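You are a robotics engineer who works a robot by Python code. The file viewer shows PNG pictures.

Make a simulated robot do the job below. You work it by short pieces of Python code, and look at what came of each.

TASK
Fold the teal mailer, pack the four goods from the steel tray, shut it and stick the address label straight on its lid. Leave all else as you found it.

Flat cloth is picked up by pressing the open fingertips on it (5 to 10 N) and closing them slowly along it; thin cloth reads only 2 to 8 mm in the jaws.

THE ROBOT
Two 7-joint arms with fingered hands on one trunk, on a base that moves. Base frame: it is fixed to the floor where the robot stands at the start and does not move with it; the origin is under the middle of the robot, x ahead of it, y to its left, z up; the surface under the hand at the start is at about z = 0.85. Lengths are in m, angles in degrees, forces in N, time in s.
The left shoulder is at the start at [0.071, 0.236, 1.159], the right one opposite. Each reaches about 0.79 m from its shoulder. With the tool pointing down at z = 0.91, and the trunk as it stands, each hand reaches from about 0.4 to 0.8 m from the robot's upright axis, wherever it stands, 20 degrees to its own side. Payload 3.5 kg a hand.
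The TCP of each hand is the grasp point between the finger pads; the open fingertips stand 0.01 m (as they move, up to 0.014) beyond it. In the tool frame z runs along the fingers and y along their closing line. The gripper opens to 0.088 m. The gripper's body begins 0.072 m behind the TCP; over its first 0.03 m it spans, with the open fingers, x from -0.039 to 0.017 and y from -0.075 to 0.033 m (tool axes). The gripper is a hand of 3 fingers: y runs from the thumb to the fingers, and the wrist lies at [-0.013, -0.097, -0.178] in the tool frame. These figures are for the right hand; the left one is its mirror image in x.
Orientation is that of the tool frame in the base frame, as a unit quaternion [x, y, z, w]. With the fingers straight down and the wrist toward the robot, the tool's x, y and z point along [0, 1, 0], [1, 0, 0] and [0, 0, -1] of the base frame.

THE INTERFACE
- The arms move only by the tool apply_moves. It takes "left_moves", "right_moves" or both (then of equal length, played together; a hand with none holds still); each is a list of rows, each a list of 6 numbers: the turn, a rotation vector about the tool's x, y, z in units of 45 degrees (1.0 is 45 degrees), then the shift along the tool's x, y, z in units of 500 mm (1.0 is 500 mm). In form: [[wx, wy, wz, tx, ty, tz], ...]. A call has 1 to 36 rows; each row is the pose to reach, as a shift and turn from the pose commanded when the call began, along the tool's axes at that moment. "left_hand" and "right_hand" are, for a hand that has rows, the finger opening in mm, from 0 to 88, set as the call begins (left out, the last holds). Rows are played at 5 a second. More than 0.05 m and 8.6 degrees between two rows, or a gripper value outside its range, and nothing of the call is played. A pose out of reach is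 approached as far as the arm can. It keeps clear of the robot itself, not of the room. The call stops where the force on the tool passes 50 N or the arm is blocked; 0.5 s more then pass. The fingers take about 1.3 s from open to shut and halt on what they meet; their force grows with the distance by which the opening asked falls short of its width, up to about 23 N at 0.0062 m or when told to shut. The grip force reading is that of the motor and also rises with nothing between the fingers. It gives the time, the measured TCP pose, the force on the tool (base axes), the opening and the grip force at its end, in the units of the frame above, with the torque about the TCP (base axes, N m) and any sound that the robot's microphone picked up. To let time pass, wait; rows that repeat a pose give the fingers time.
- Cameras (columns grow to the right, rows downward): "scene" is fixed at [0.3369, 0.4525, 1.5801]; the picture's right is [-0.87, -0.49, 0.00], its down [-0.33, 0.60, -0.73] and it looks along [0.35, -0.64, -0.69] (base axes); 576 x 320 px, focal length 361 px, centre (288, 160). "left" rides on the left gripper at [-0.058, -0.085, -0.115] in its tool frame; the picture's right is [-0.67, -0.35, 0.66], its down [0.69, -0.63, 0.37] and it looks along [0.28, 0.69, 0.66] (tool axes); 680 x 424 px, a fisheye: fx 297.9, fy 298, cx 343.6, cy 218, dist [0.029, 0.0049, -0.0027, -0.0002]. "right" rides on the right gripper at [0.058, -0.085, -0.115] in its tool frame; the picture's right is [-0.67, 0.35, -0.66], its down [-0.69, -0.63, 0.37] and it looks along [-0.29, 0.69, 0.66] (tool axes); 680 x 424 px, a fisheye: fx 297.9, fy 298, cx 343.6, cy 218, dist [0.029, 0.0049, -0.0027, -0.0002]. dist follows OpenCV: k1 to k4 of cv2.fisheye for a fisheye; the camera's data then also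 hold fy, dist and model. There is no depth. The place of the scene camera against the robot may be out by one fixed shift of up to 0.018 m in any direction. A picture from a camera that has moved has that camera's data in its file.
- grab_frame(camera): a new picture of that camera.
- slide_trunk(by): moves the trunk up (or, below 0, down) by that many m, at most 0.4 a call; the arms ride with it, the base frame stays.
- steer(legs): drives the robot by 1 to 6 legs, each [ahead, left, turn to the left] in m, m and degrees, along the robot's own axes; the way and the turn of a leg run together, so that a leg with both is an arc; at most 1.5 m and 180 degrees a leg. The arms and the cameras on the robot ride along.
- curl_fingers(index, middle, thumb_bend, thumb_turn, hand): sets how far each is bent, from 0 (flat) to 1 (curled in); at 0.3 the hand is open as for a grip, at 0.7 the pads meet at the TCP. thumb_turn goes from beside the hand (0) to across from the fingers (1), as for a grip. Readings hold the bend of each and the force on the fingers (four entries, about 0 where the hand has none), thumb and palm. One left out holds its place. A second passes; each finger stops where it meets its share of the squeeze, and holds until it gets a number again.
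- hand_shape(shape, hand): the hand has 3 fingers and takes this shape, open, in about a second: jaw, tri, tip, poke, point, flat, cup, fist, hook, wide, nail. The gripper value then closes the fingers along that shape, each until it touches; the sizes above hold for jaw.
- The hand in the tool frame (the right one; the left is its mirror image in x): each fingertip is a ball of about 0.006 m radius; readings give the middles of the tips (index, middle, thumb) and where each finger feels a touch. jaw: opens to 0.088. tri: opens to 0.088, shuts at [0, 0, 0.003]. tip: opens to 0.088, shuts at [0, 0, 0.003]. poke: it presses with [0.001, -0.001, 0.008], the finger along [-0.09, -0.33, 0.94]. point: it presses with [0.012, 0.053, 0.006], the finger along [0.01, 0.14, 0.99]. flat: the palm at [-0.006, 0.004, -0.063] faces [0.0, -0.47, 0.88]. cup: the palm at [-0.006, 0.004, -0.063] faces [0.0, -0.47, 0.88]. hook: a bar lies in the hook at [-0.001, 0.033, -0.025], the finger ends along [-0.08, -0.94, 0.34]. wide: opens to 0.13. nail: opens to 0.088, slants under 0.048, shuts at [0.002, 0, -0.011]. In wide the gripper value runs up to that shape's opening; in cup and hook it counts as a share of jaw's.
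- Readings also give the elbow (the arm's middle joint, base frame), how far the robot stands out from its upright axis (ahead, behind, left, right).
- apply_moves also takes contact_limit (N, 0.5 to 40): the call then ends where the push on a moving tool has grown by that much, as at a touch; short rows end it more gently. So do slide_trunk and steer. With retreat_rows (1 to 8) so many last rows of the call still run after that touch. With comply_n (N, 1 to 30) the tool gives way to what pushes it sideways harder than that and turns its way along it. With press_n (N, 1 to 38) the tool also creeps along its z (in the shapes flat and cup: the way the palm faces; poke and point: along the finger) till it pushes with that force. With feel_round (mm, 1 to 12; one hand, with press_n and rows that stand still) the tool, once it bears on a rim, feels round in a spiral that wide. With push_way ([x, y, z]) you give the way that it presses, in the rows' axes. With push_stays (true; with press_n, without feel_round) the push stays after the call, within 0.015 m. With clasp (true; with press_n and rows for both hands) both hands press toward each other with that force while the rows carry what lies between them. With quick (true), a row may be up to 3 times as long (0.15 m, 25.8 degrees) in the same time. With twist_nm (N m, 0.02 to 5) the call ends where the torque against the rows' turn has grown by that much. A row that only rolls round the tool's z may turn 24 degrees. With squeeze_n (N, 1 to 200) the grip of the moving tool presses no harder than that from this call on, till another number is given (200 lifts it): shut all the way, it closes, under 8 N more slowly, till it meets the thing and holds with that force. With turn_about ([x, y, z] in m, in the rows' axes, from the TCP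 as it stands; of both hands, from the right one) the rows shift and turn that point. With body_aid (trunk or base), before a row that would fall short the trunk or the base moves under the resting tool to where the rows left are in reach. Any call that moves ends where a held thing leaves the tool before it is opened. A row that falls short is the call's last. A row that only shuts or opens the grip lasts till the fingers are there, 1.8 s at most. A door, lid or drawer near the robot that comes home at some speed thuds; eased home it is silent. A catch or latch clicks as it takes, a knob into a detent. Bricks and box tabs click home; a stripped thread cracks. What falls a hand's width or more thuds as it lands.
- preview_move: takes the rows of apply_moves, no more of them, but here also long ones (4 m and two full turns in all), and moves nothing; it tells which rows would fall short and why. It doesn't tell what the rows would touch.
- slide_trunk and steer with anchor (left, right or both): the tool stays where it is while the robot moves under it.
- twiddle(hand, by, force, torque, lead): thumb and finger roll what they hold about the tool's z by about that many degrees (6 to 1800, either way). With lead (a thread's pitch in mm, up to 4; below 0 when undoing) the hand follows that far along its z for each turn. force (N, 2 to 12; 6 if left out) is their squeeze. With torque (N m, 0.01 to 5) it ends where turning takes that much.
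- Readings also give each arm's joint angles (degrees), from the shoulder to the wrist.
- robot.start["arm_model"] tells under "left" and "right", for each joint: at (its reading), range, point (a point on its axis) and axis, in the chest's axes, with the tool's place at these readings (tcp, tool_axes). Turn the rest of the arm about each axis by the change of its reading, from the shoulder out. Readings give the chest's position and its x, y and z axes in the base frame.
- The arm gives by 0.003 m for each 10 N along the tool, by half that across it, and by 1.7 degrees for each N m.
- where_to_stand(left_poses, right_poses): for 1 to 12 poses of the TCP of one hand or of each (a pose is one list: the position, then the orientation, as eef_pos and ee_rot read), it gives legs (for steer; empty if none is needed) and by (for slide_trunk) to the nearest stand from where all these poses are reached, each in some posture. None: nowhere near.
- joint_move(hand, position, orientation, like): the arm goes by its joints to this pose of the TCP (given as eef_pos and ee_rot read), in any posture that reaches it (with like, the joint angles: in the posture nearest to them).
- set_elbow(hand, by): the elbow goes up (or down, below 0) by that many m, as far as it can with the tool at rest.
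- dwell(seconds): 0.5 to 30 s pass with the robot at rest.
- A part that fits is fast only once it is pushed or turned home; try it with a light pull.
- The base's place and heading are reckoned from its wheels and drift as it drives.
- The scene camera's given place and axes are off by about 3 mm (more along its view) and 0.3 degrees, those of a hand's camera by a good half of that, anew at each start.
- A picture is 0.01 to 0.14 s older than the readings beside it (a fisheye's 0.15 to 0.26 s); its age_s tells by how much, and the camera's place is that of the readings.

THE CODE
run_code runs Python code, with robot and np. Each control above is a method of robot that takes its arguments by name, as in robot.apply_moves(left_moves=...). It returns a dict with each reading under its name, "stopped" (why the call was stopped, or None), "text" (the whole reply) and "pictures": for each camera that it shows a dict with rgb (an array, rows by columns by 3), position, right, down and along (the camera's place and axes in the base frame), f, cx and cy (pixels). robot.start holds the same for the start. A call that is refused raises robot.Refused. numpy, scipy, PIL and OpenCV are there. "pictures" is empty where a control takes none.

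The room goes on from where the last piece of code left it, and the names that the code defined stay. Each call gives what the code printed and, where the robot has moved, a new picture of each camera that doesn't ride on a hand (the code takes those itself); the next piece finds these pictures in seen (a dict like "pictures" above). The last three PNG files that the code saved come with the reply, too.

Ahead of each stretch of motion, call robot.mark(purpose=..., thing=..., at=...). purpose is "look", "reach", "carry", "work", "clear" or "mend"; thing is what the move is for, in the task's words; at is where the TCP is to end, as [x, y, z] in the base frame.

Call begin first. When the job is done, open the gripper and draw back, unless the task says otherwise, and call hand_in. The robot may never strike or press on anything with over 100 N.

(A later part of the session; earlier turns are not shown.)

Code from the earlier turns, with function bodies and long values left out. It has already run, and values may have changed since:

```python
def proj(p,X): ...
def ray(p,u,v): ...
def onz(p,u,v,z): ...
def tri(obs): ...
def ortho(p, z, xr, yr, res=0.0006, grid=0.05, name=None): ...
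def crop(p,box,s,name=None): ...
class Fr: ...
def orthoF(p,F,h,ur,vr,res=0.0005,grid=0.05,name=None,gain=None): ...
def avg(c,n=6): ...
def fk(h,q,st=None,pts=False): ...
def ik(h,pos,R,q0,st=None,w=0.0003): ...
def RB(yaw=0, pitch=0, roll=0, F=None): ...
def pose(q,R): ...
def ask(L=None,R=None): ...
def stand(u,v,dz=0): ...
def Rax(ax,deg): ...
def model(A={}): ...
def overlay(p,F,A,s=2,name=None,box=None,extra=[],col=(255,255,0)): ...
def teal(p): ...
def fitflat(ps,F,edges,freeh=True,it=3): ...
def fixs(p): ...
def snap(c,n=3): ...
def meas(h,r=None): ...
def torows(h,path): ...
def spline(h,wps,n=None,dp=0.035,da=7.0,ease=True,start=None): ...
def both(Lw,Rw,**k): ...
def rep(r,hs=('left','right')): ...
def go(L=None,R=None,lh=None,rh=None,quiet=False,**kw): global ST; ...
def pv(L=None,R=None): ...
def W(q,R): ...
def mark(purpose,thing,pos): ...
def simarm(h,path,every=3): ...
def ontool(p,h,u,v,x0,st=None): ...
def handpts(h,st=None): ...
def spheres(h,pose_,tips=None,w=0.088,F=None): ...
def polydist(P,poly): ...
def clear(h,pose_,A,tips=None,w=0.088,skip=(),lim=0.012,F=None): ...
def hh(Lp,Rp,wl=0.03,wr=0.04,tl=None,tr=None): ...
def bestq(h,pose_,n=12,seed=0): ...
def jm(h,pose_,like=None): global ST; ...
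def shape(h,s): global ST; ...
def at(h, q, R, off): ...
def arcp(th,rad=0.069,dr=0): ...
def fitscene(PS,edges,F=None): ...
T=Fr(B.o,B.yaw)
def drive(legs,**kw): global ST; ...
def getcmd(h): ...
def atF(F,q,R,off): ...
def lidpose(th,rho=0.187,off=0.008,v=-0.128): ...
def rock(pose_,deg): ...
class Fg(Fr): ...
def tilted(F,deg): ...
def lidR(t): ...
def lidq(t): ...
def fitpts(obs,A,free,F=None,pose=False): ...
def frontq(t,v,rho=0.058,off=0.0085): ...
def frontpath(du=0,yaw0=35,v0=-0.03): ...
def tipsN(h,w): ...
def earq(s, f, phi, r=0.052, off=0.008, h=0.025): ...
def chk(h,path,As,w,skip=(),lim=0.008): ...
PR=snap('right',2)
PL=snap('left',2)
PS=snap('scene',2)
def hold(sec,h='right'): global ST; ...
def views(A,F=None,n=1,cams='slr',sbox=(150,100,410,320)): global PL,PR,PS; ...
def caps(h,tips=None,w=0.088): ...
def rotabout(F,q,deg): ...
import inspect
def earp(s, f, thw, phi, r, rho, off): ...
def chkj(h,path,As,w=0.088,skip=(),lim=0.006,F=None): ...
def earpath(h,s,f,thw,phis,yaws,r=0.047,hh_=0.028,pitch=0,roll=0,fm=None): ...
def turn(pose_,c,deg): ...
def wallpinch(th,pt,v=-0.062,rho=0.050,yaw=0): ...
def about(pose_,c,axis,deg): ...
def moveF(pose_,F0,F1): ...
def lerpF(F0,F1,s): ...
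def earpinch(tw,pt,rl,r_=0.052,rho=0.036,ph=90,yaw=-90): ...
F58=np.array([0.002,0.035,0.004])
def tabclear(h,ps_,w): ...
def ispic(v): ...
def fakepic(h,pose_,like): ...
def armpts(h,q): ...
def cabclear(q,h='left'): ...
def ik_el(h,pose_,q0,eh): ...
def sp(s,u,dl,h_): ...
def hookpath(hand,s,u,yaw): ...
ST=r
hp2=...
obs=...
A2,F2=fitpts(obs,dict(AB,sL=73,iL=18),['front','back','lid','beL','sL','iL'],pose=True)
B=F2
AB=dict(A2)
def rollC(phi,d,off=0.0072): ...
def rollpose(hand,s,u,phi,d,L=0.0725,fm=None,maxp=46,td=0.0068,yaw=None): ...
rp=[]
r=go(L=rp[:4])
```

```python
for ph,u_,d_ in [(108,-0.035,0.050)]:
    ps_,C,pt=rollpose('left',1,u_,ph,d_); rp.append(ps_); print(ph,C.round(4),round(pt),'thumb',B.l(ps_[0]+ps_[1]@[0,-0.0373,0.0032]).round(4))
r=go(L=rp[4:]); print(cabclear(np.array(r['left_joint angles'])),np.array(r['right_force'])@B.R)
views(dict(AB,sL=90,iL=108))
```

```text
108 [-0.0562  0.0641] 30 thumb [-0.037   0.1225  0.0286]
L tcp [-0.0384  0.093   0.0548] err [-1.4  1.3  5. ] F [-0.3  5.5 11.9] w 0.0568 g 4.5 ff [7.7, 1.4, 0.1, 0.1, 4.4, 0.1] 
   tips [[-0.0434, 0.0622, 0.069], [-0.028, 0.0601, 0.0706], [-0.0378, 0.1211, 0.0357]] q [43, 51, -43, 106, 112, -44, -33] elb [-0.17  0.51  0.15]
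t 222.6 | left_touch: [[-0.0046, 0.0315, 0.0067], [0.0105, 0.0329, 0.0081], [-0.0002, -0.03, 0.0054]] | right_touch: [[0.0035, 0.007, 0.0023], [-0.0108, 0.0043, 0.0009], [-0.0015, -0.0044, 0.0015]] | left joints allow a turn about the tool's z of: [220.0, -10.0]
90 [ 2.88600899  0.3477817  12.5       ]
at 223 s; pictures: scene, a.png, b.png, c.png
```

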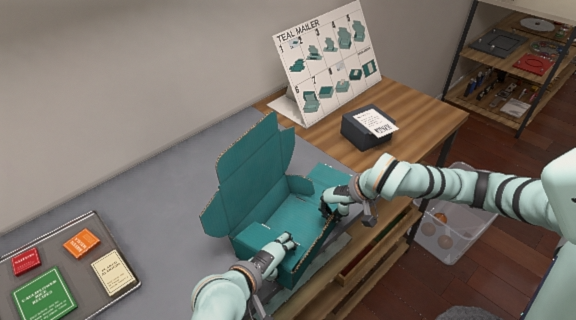

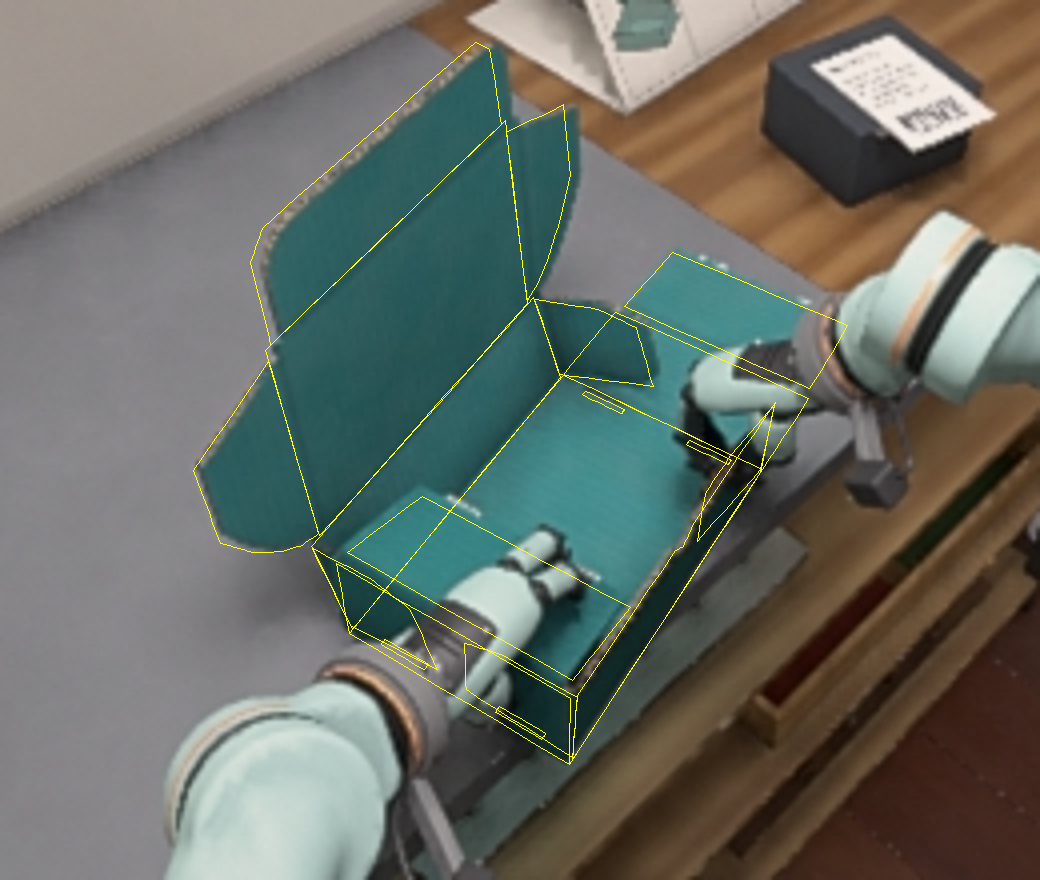

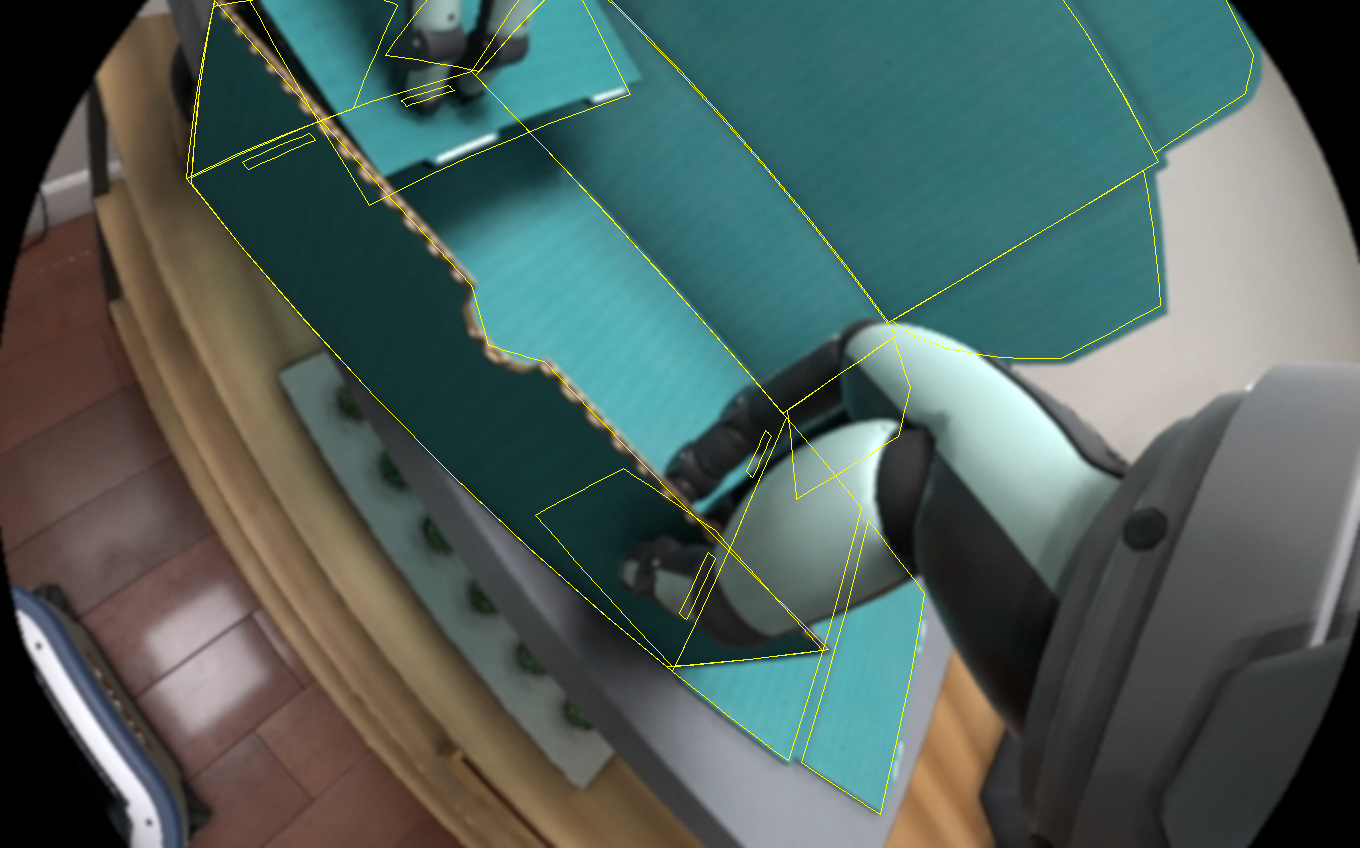

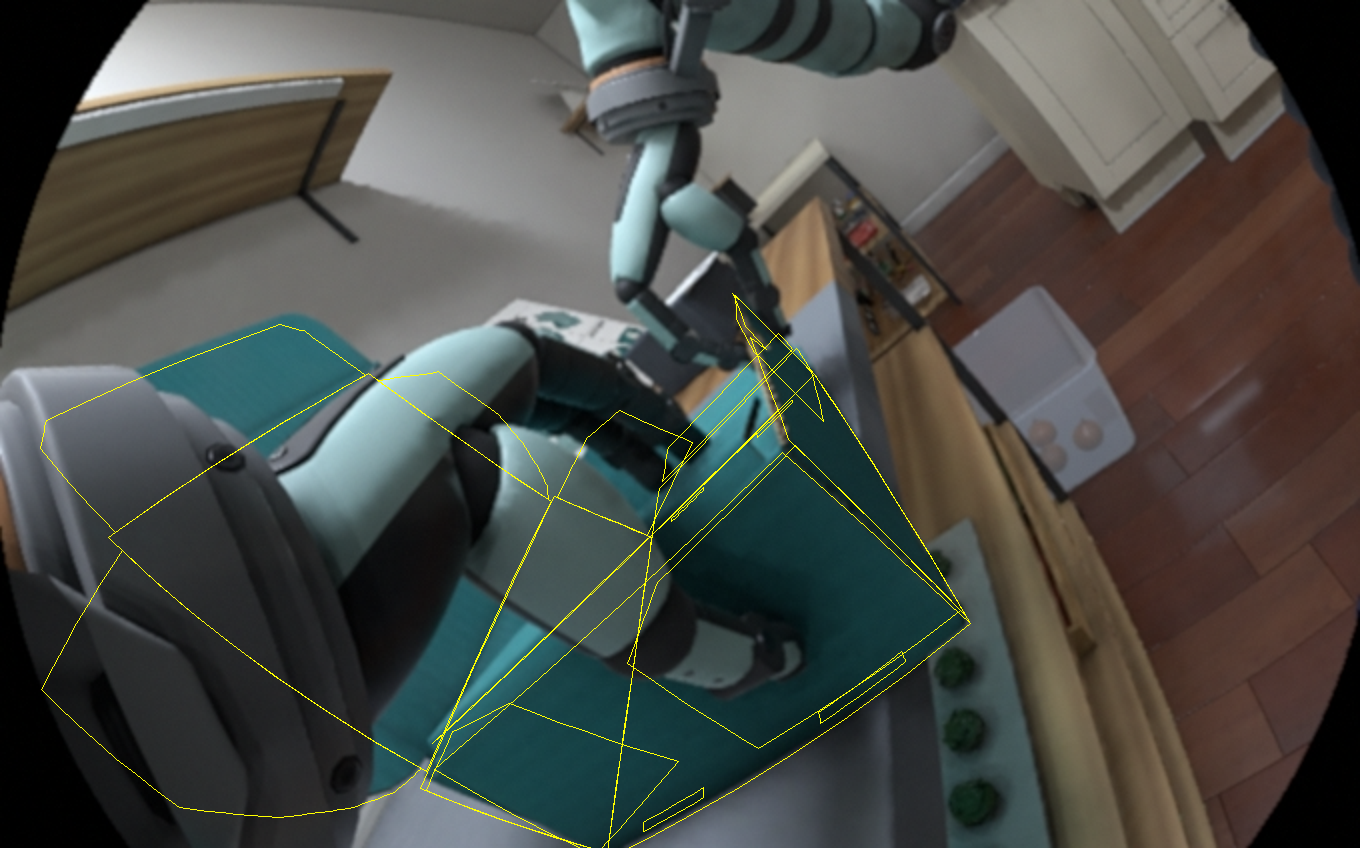

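```python
PS=snap('scene',6); PL=snap('left',4); PR=snap('right',4)
crop(PS,(220,215,280,275),14,'a.png'); crop(PL,(170,300,330,424),7,'b.png'); crop(PR,(80,0,360,140),4,'c.png')
obs=[(PS,'back',1,150+538/4,100+299/4),(PS,'flR',5,150+579/4,100+108/4),(PS,'flL',5,150+200/4,100+473/4),(PS,'flL',4,150+221/4,100+543/4),(PR,'flR',5,1168/2,314/2),(PR,'flR',6,1157/2,170/2),(PR,'iL',2,641/2,79/2),(PS,'iL',2,150+420/4,100+486/4)]
fitpts(obs,dict(AB,sL=90,iL=100),['back','lid','iL'])
```

```text
{'back': np.float64(75.3), 'lid': np.float64(11.6), 'iL': np.float64(101.5)} res mm [0. 1. 3. 1. 2. 1. 3. 2. 0. 1. 3. 2. 2. 3. 2. 0.]
at 223 s; pictures: a.png, b.png, c.png
```

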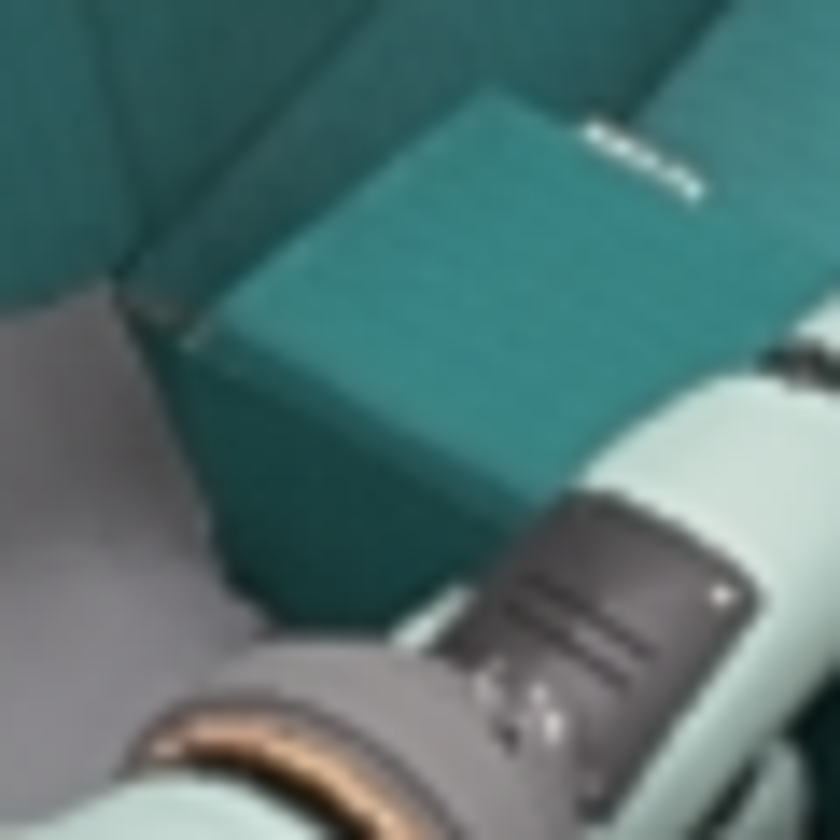

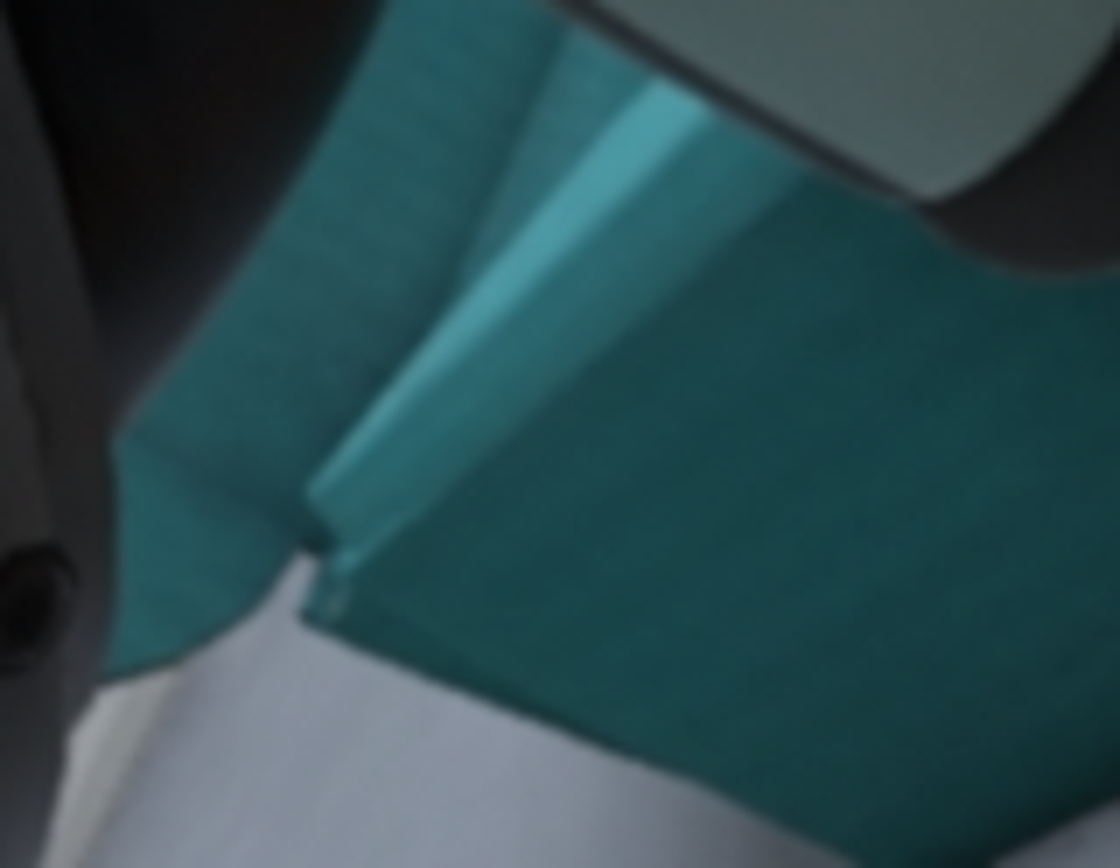

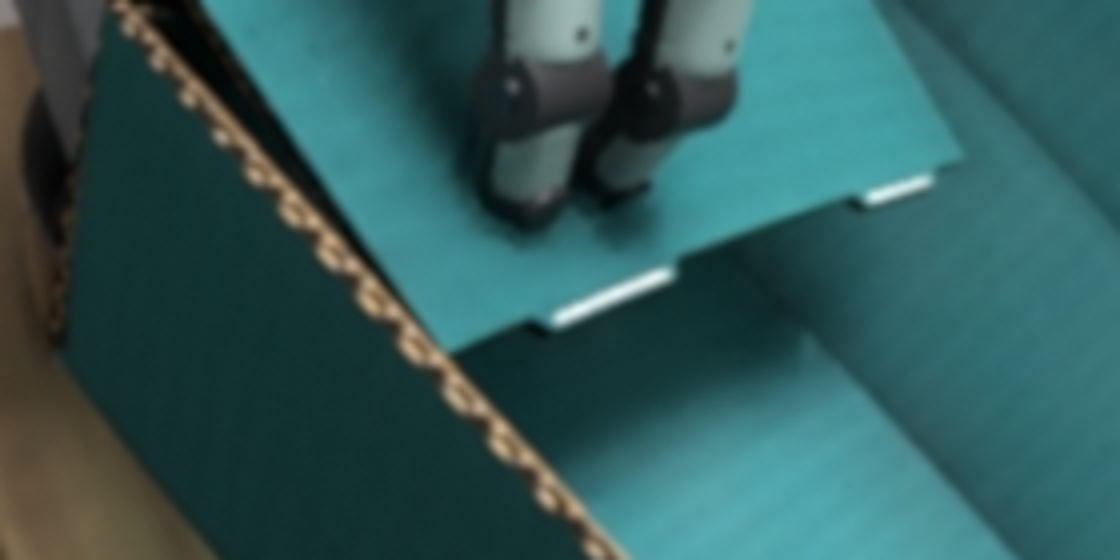

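```python
def rollpose2(hand,s,u,phi,d,th,td=0.0062):
    C=rollC(phi,d); Tt=np.array([td,th]); dv=C-Tt; L=np.linalg.norm(dv); pt=np.degrees(np.arctan2(dv[1],-dv[0])); M=(C+Tt)/2
    return at(hand,sp(s,u,*M),RB(-s*90,pt),(0.001*(1 if hand=='left' else -1),-0.0008,0.0036)),L,pt
for ph,d_,th in [(116,0.051,0.03),(128,0.051,0.03),(140,0.051,0.029),(155,0.05,0.028),(170,0.048,0.027),(180,0.046,0.026)]:
    ps_,L_,pt=rollpose2('left',1,-0.035,ph,d_,th); print(ph,rollC(ph,d_).round(4),'open',round((L_-0.0125)*1000,1),'pitch',round(pt,1),B.l(ps_[0]).round(4))
tgt=rollpose2('left',1,-0.035,130,0.051,0.03)[0]
pth=spline('left',[tgt],n=6,ease=False)
r=go(L=pth,lh=46); print(np.array(r['right_force'])@B.R,r['left_bend'])
views(dict(AB,sL=90,iL=128,back=77))
```

```text
116 [-0.0558  0.0564] open 54.8 pitch 23.0 [-0.036   0.0914  0.0468]
128 [-0.0518  0.0458] open 47.6 pitch 15.2 [-0.036   0.0929  0.0416]
140 [-0.0458  0.0363] open 40.0 pitch 8.0 [-0.036   0.0954  0.0363]
155 [-0.0355  0.0275] open 29.2 pitch -0.7 [-0.036   0.1     0.0313]
170 [-0.0234  0.0227] open 17.4 pitch -8.3 [-0.036   0.1056  0.0283]
180 [-0.0152  0.022 ] open 9.3 pitch -10.6 [-0.036   0.1096  0.0274]
L tcp [-0.0382  0.0935  0.0552] err [-2.2  0.2 14.5] F [-1.8  5.5 33.3] w 0.0541 g 5.0 ff [18.7, 11.7, 0.0, 0.1, 0.5, 0.0] 
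   tips [[-0.0429, 0.0578, 0.0623], [-0.0298, 0.0565, 0.0638], [-0.04, 0.1225, 0.0442]] q [55, 53, -52, 107, 103, -50, -14] elb [-0.14  0.5   0.19]
t 224.2 | left_touch: [[-0.0071, 0.0368, 0.0069], [0.0091, 0.0379, 0.0082], [-0.0007, -0.0247, 0.0047]] | right_touch: [[0.0044, 0.0073, 0.002], [-0.0118, 0.0042, 0.0022], [-0.0003, -0.0037, 0.0013]] | left joints allow a turn about the tool's z of: [230.0, -110.0]
[ 1.10877558 -0.14358519 10.8       ] [0.43, 0.42, 0.47, 0.99]
at 224 s; pictures: scene, a.png, b.png, c.png
```

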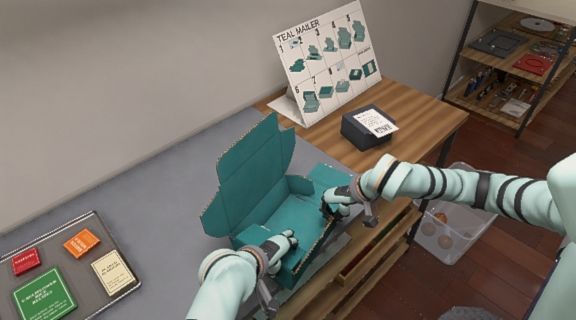

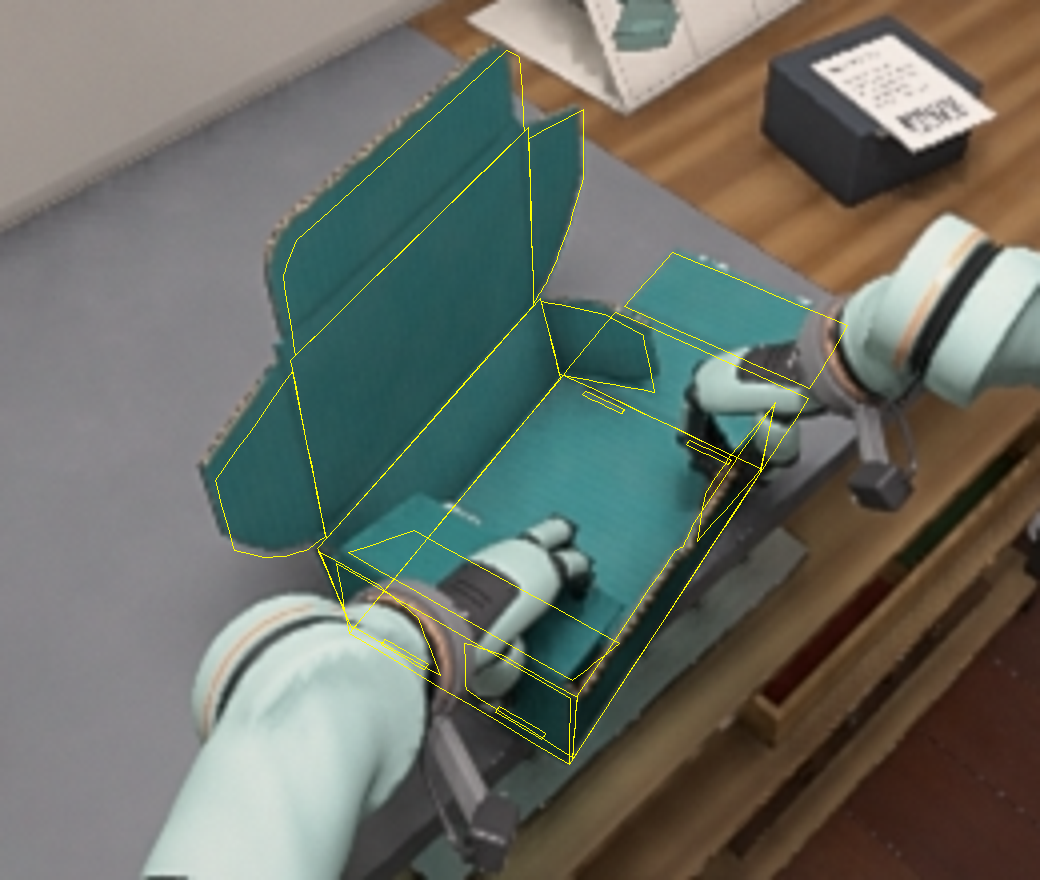

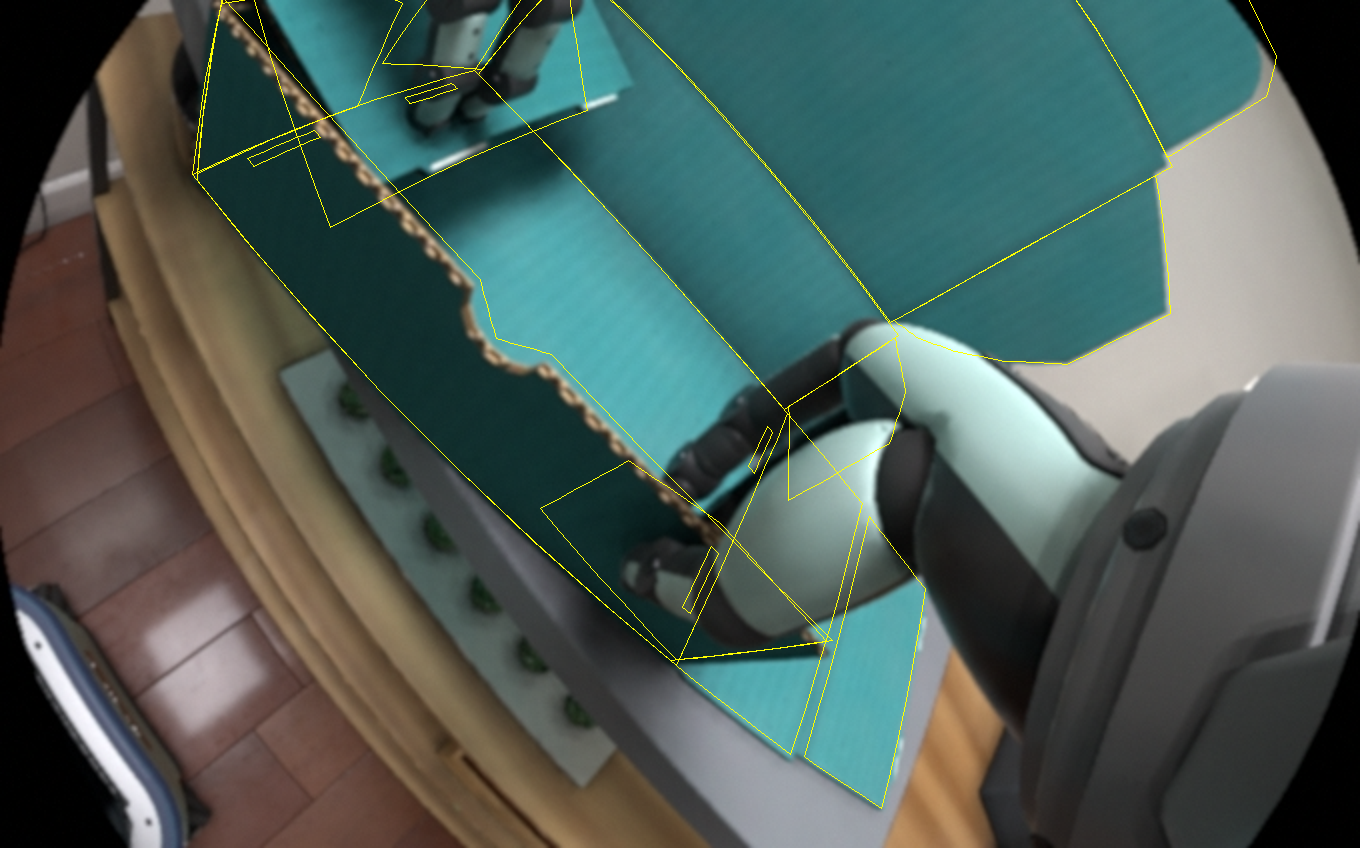

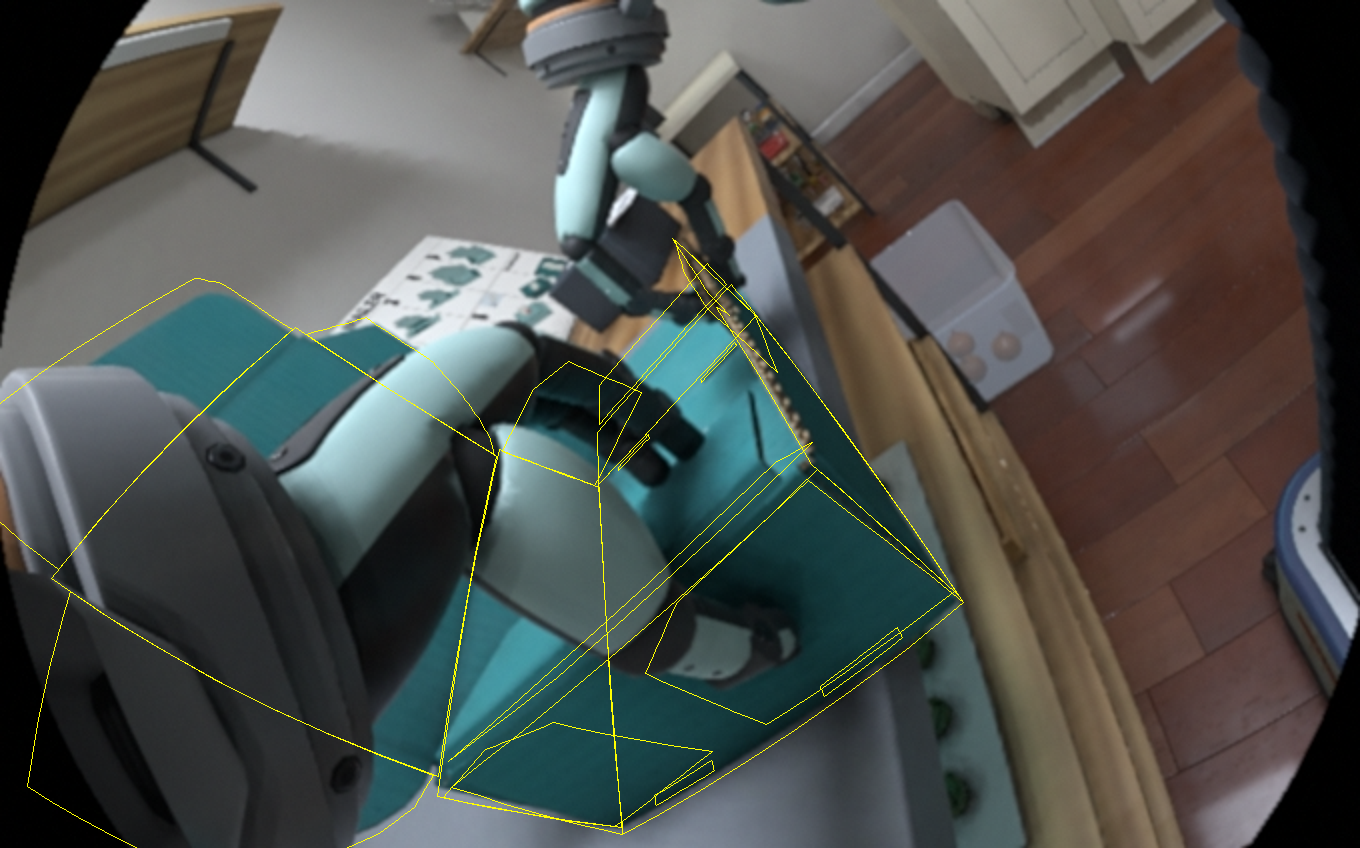

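```python
src=inspect.getsource(model).replace("R2=R1@Rax('x',s*g('i'+n)/2)","c1=A.get('c'+n,g('i'+n)/2); R2=R1@Rax('x',s*c1)").replace("R3=R2@Rax('x',s*g('i'+n)/2)","R3=R2@Rax('x',s*(g('i'+n)-c1))")
exec(src)
PS=snap('scene',6); PL=snap('left',4); PR=snap('right',4)
crop(PL,(340,170,440,270),10,'a.png'); crop(PL,(190,320,290,420),10,'b.png'); crop(PR,(80,0,240,110),7,'c.png')
```

```text
at 224 s; pictures: a.png, b.png, c.png
```

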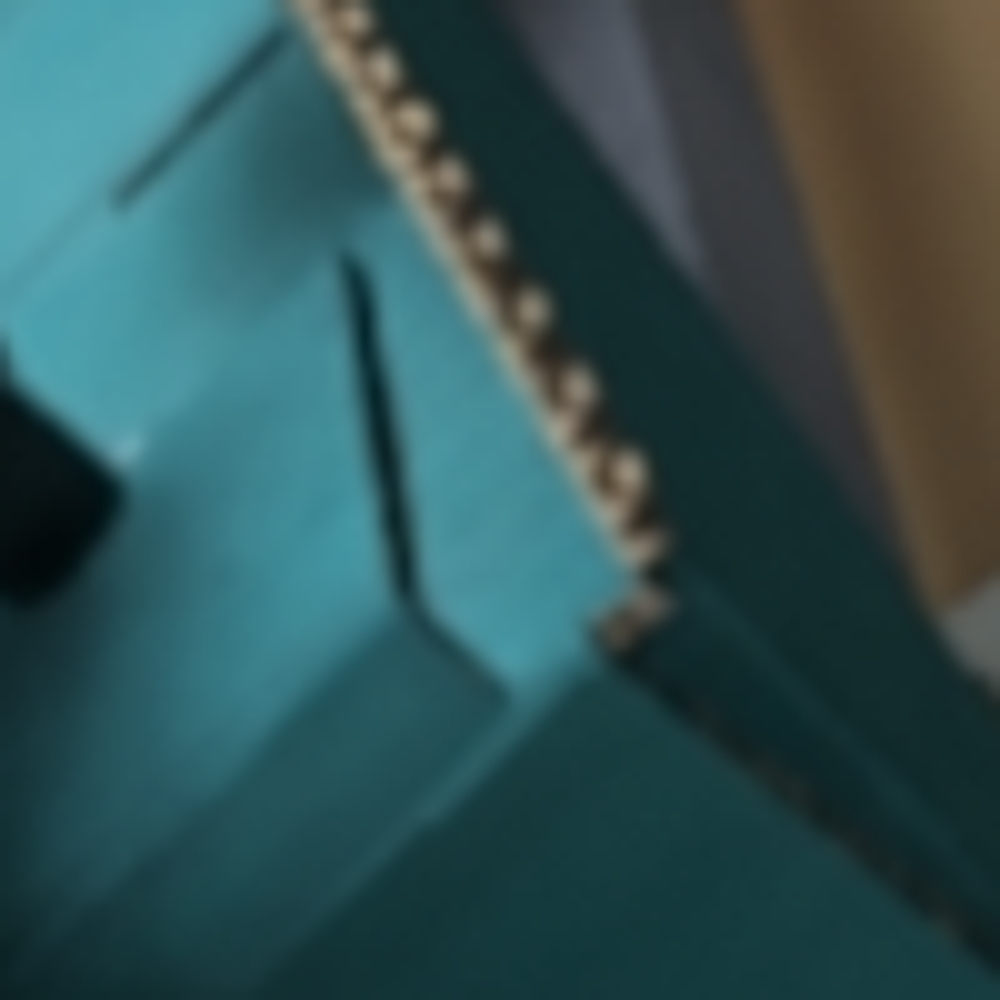

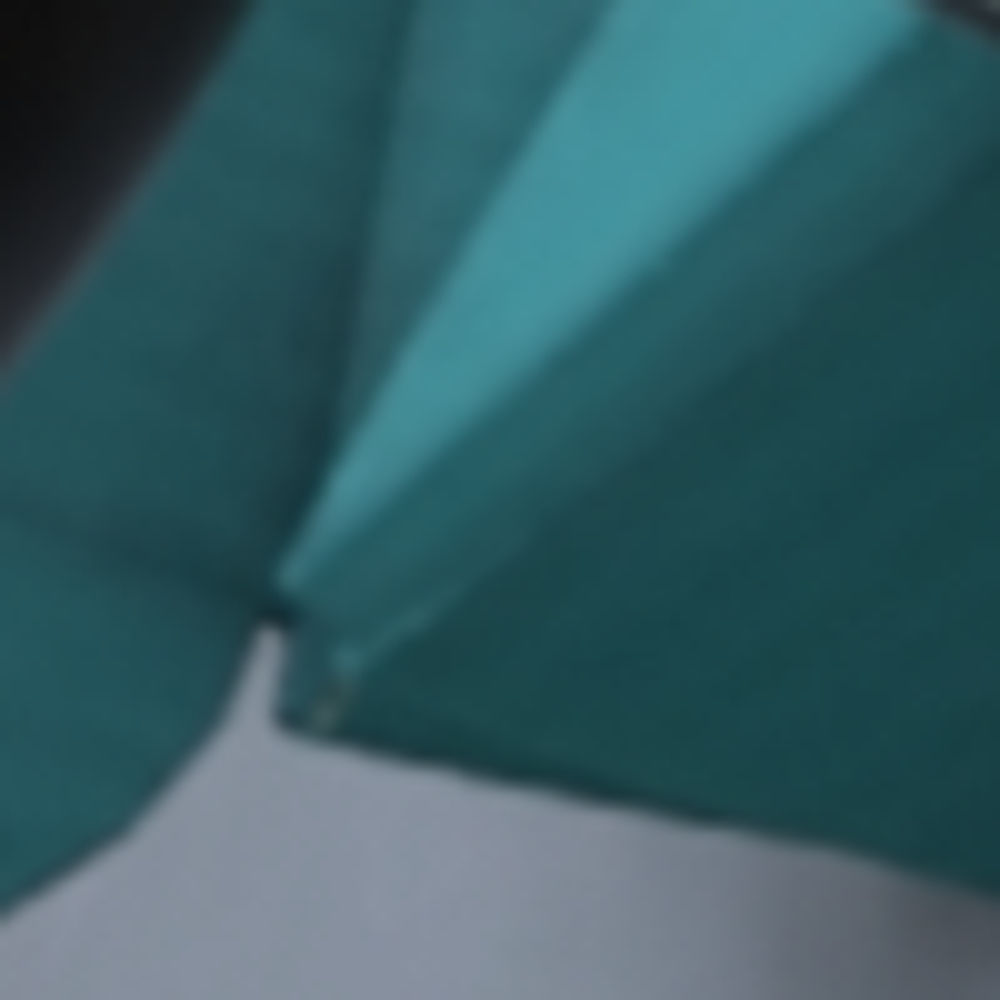

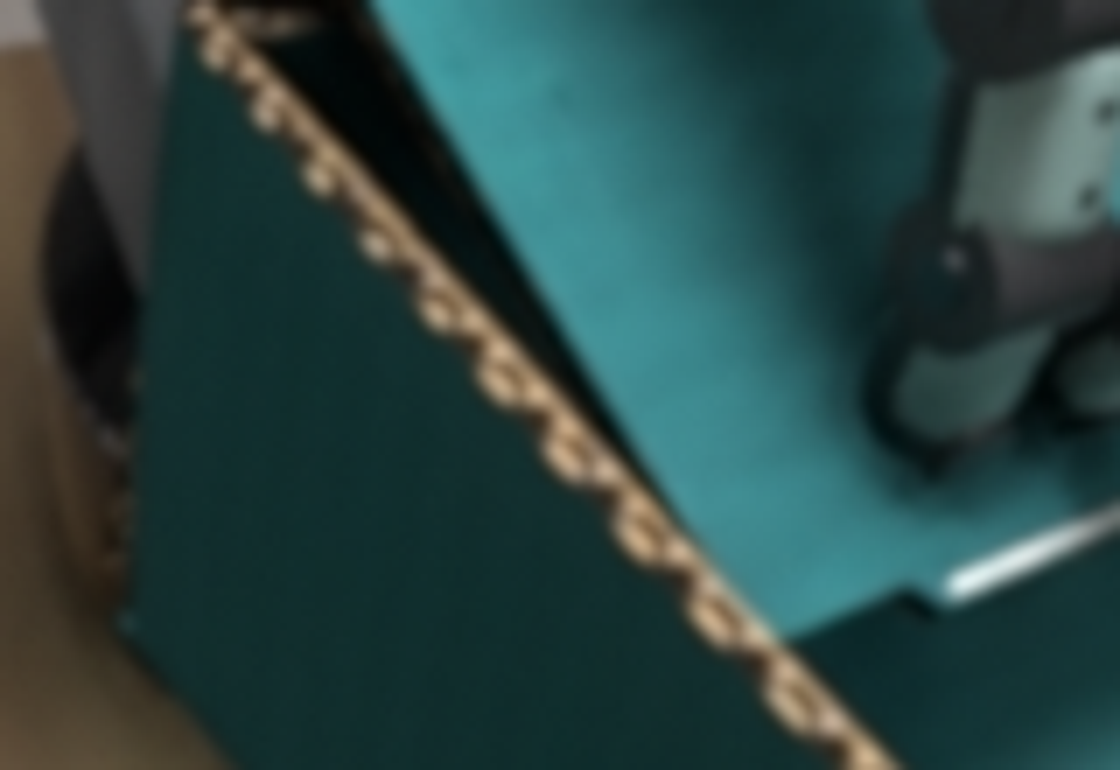

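```python
obs=[(PL,'iL',0,381,230.5),(PL,'iL',3,218.5,378),(PL,'iL',1,375,195.5),(PL,'sL',1,399.5,236),(PL,'sL',0,960/2,597/2),(PL,'sL',3,612/2,828/2),(PL,'front',5,405,227),
(PR,'iL',2,633/2,86/2),(PR,'front',4,470/2,290/2),(PR,'front',2,545/2,370/2),(PR,'front',0,673/2,661/2),(PR,'front',6,196/2,178/2),(PR,'iR',1,882/2,805/2),(PR,'flR',5,1170/2,312/2),(PR,'flR',6,1160/2,168/2),
(PS,'back',1,150+540/4,100+299/4),(PS,'flR',5,150+580/4,100+108/4),(PS,'flL',5,150+200/4,100+468/4),(PS,'iL',2,150+419/4,100+492/4),(PS,'iR',2,150+673/4,100+253/4)]
A2,F2=fitpts(obs,dict(AB,sL=90,iL=106,cL=30),['back','lid','iL','cL','sL','front'],pose=True)
M=model(dict(A2,beL=90,feL=90)); print(M['iL'].round(4)); print(M['beL'].round(4)); print(M['feL'].round(4))
```

```text
{'back': np.float64(77.4), 'lid': np.float64(9.3), 'iL': np.float64(105.8), 'cL': np.float64(7.7), 'sL': np.float64(93.0), 'front': np.float64(84.9), 'du': np.float64(0.9), 'dv': np.float64(-0.9), 'dyaw': np.float64(-0.2)} res mm [0. 0. 1. 2. 0. 0. 0. 0. 0. 2. 3. 2. 2. 0. 2. 1. 1. 0. 0. 1. 0. 0. 2. 1.
 0. 2. 1. 0. 3. 3. 1. 1. 1. 1. 4. 3. 1. 1. 1. 1.]
[[-0.071   0.1105  0.0768]
 [-0.069   0.0475  0.0554]
 [ 0.069   0.0475  0.0554]
 [ 0.071   0.1105  0.0768]]
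[[0.0747 0.1125 0.0029]
 [0.0068 0.1125 0.0181]
 [0.0175 0.1125 0.0659]
 [0.044  0.1125 0.0723]
 [0.0886 0.1125 0.0654]]
[[-0.0743  0.1125  0.003 ]
 [-0.005   0.1125  0.0092]
 [-0.0094  0.1125  0.058 ]
 [-0.0349  0.1125  0.0678]
 [-0.08    0.1125  0.0667]]
at 224 s; pictures: none, as the robot has not moved
```

```python
AB=dict(A2,beL=100,feL=93); B=F2
ease=at('left',(-0.036,0.0605,0.0745),RB(-90,23),(0.002,0.033,0.0037))
mark('mend','mailer left side wall',ease[0])
r=go(L=spline('left',[ease],n=4,ease=False),lh=54); print(np.array(r['right_force'])@B.R,r['left_bend'])
views(dict(AB,iL=97,cL=15))
```

```text
L tcp [-0.0387  0.093   0.0646] err [-0.7  0.7 -0.4] F [ 0.4  3.  -1.5] w 0.054 g 4.9 ff [1.2, 0.1, 0.0, 0.1, 3.4, 0.0] 
   tips [[-0.0435, 0.062, 0.0739], [-0.0304, 0.0603, 0.0757], [-0.0388, 0.1229, 0.0493]] q [50, 54, -47, 108, 107, -46, -21] elb [-0.15  0.51  0.18]
t 225.4 | left_touch: [[-0.0054, 0.0302, 0.0085], -, [-0.0004, -0.0291, 0.0054]] | right_touch: [[0.0036, 0.0067, 0.0017], [-0.006, 0.0047, 0.0037], [0.0002, -0.004, 0.0012]] | left joints allow a turn about the tool's z of: [230.0, -120.0]
[ 0.10382057 -1.89716138 12.5       ] [0.46, 0.45, 0.46, 0.99]
at 225 s; pictures: scene, a.png, b.png, c.png
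```

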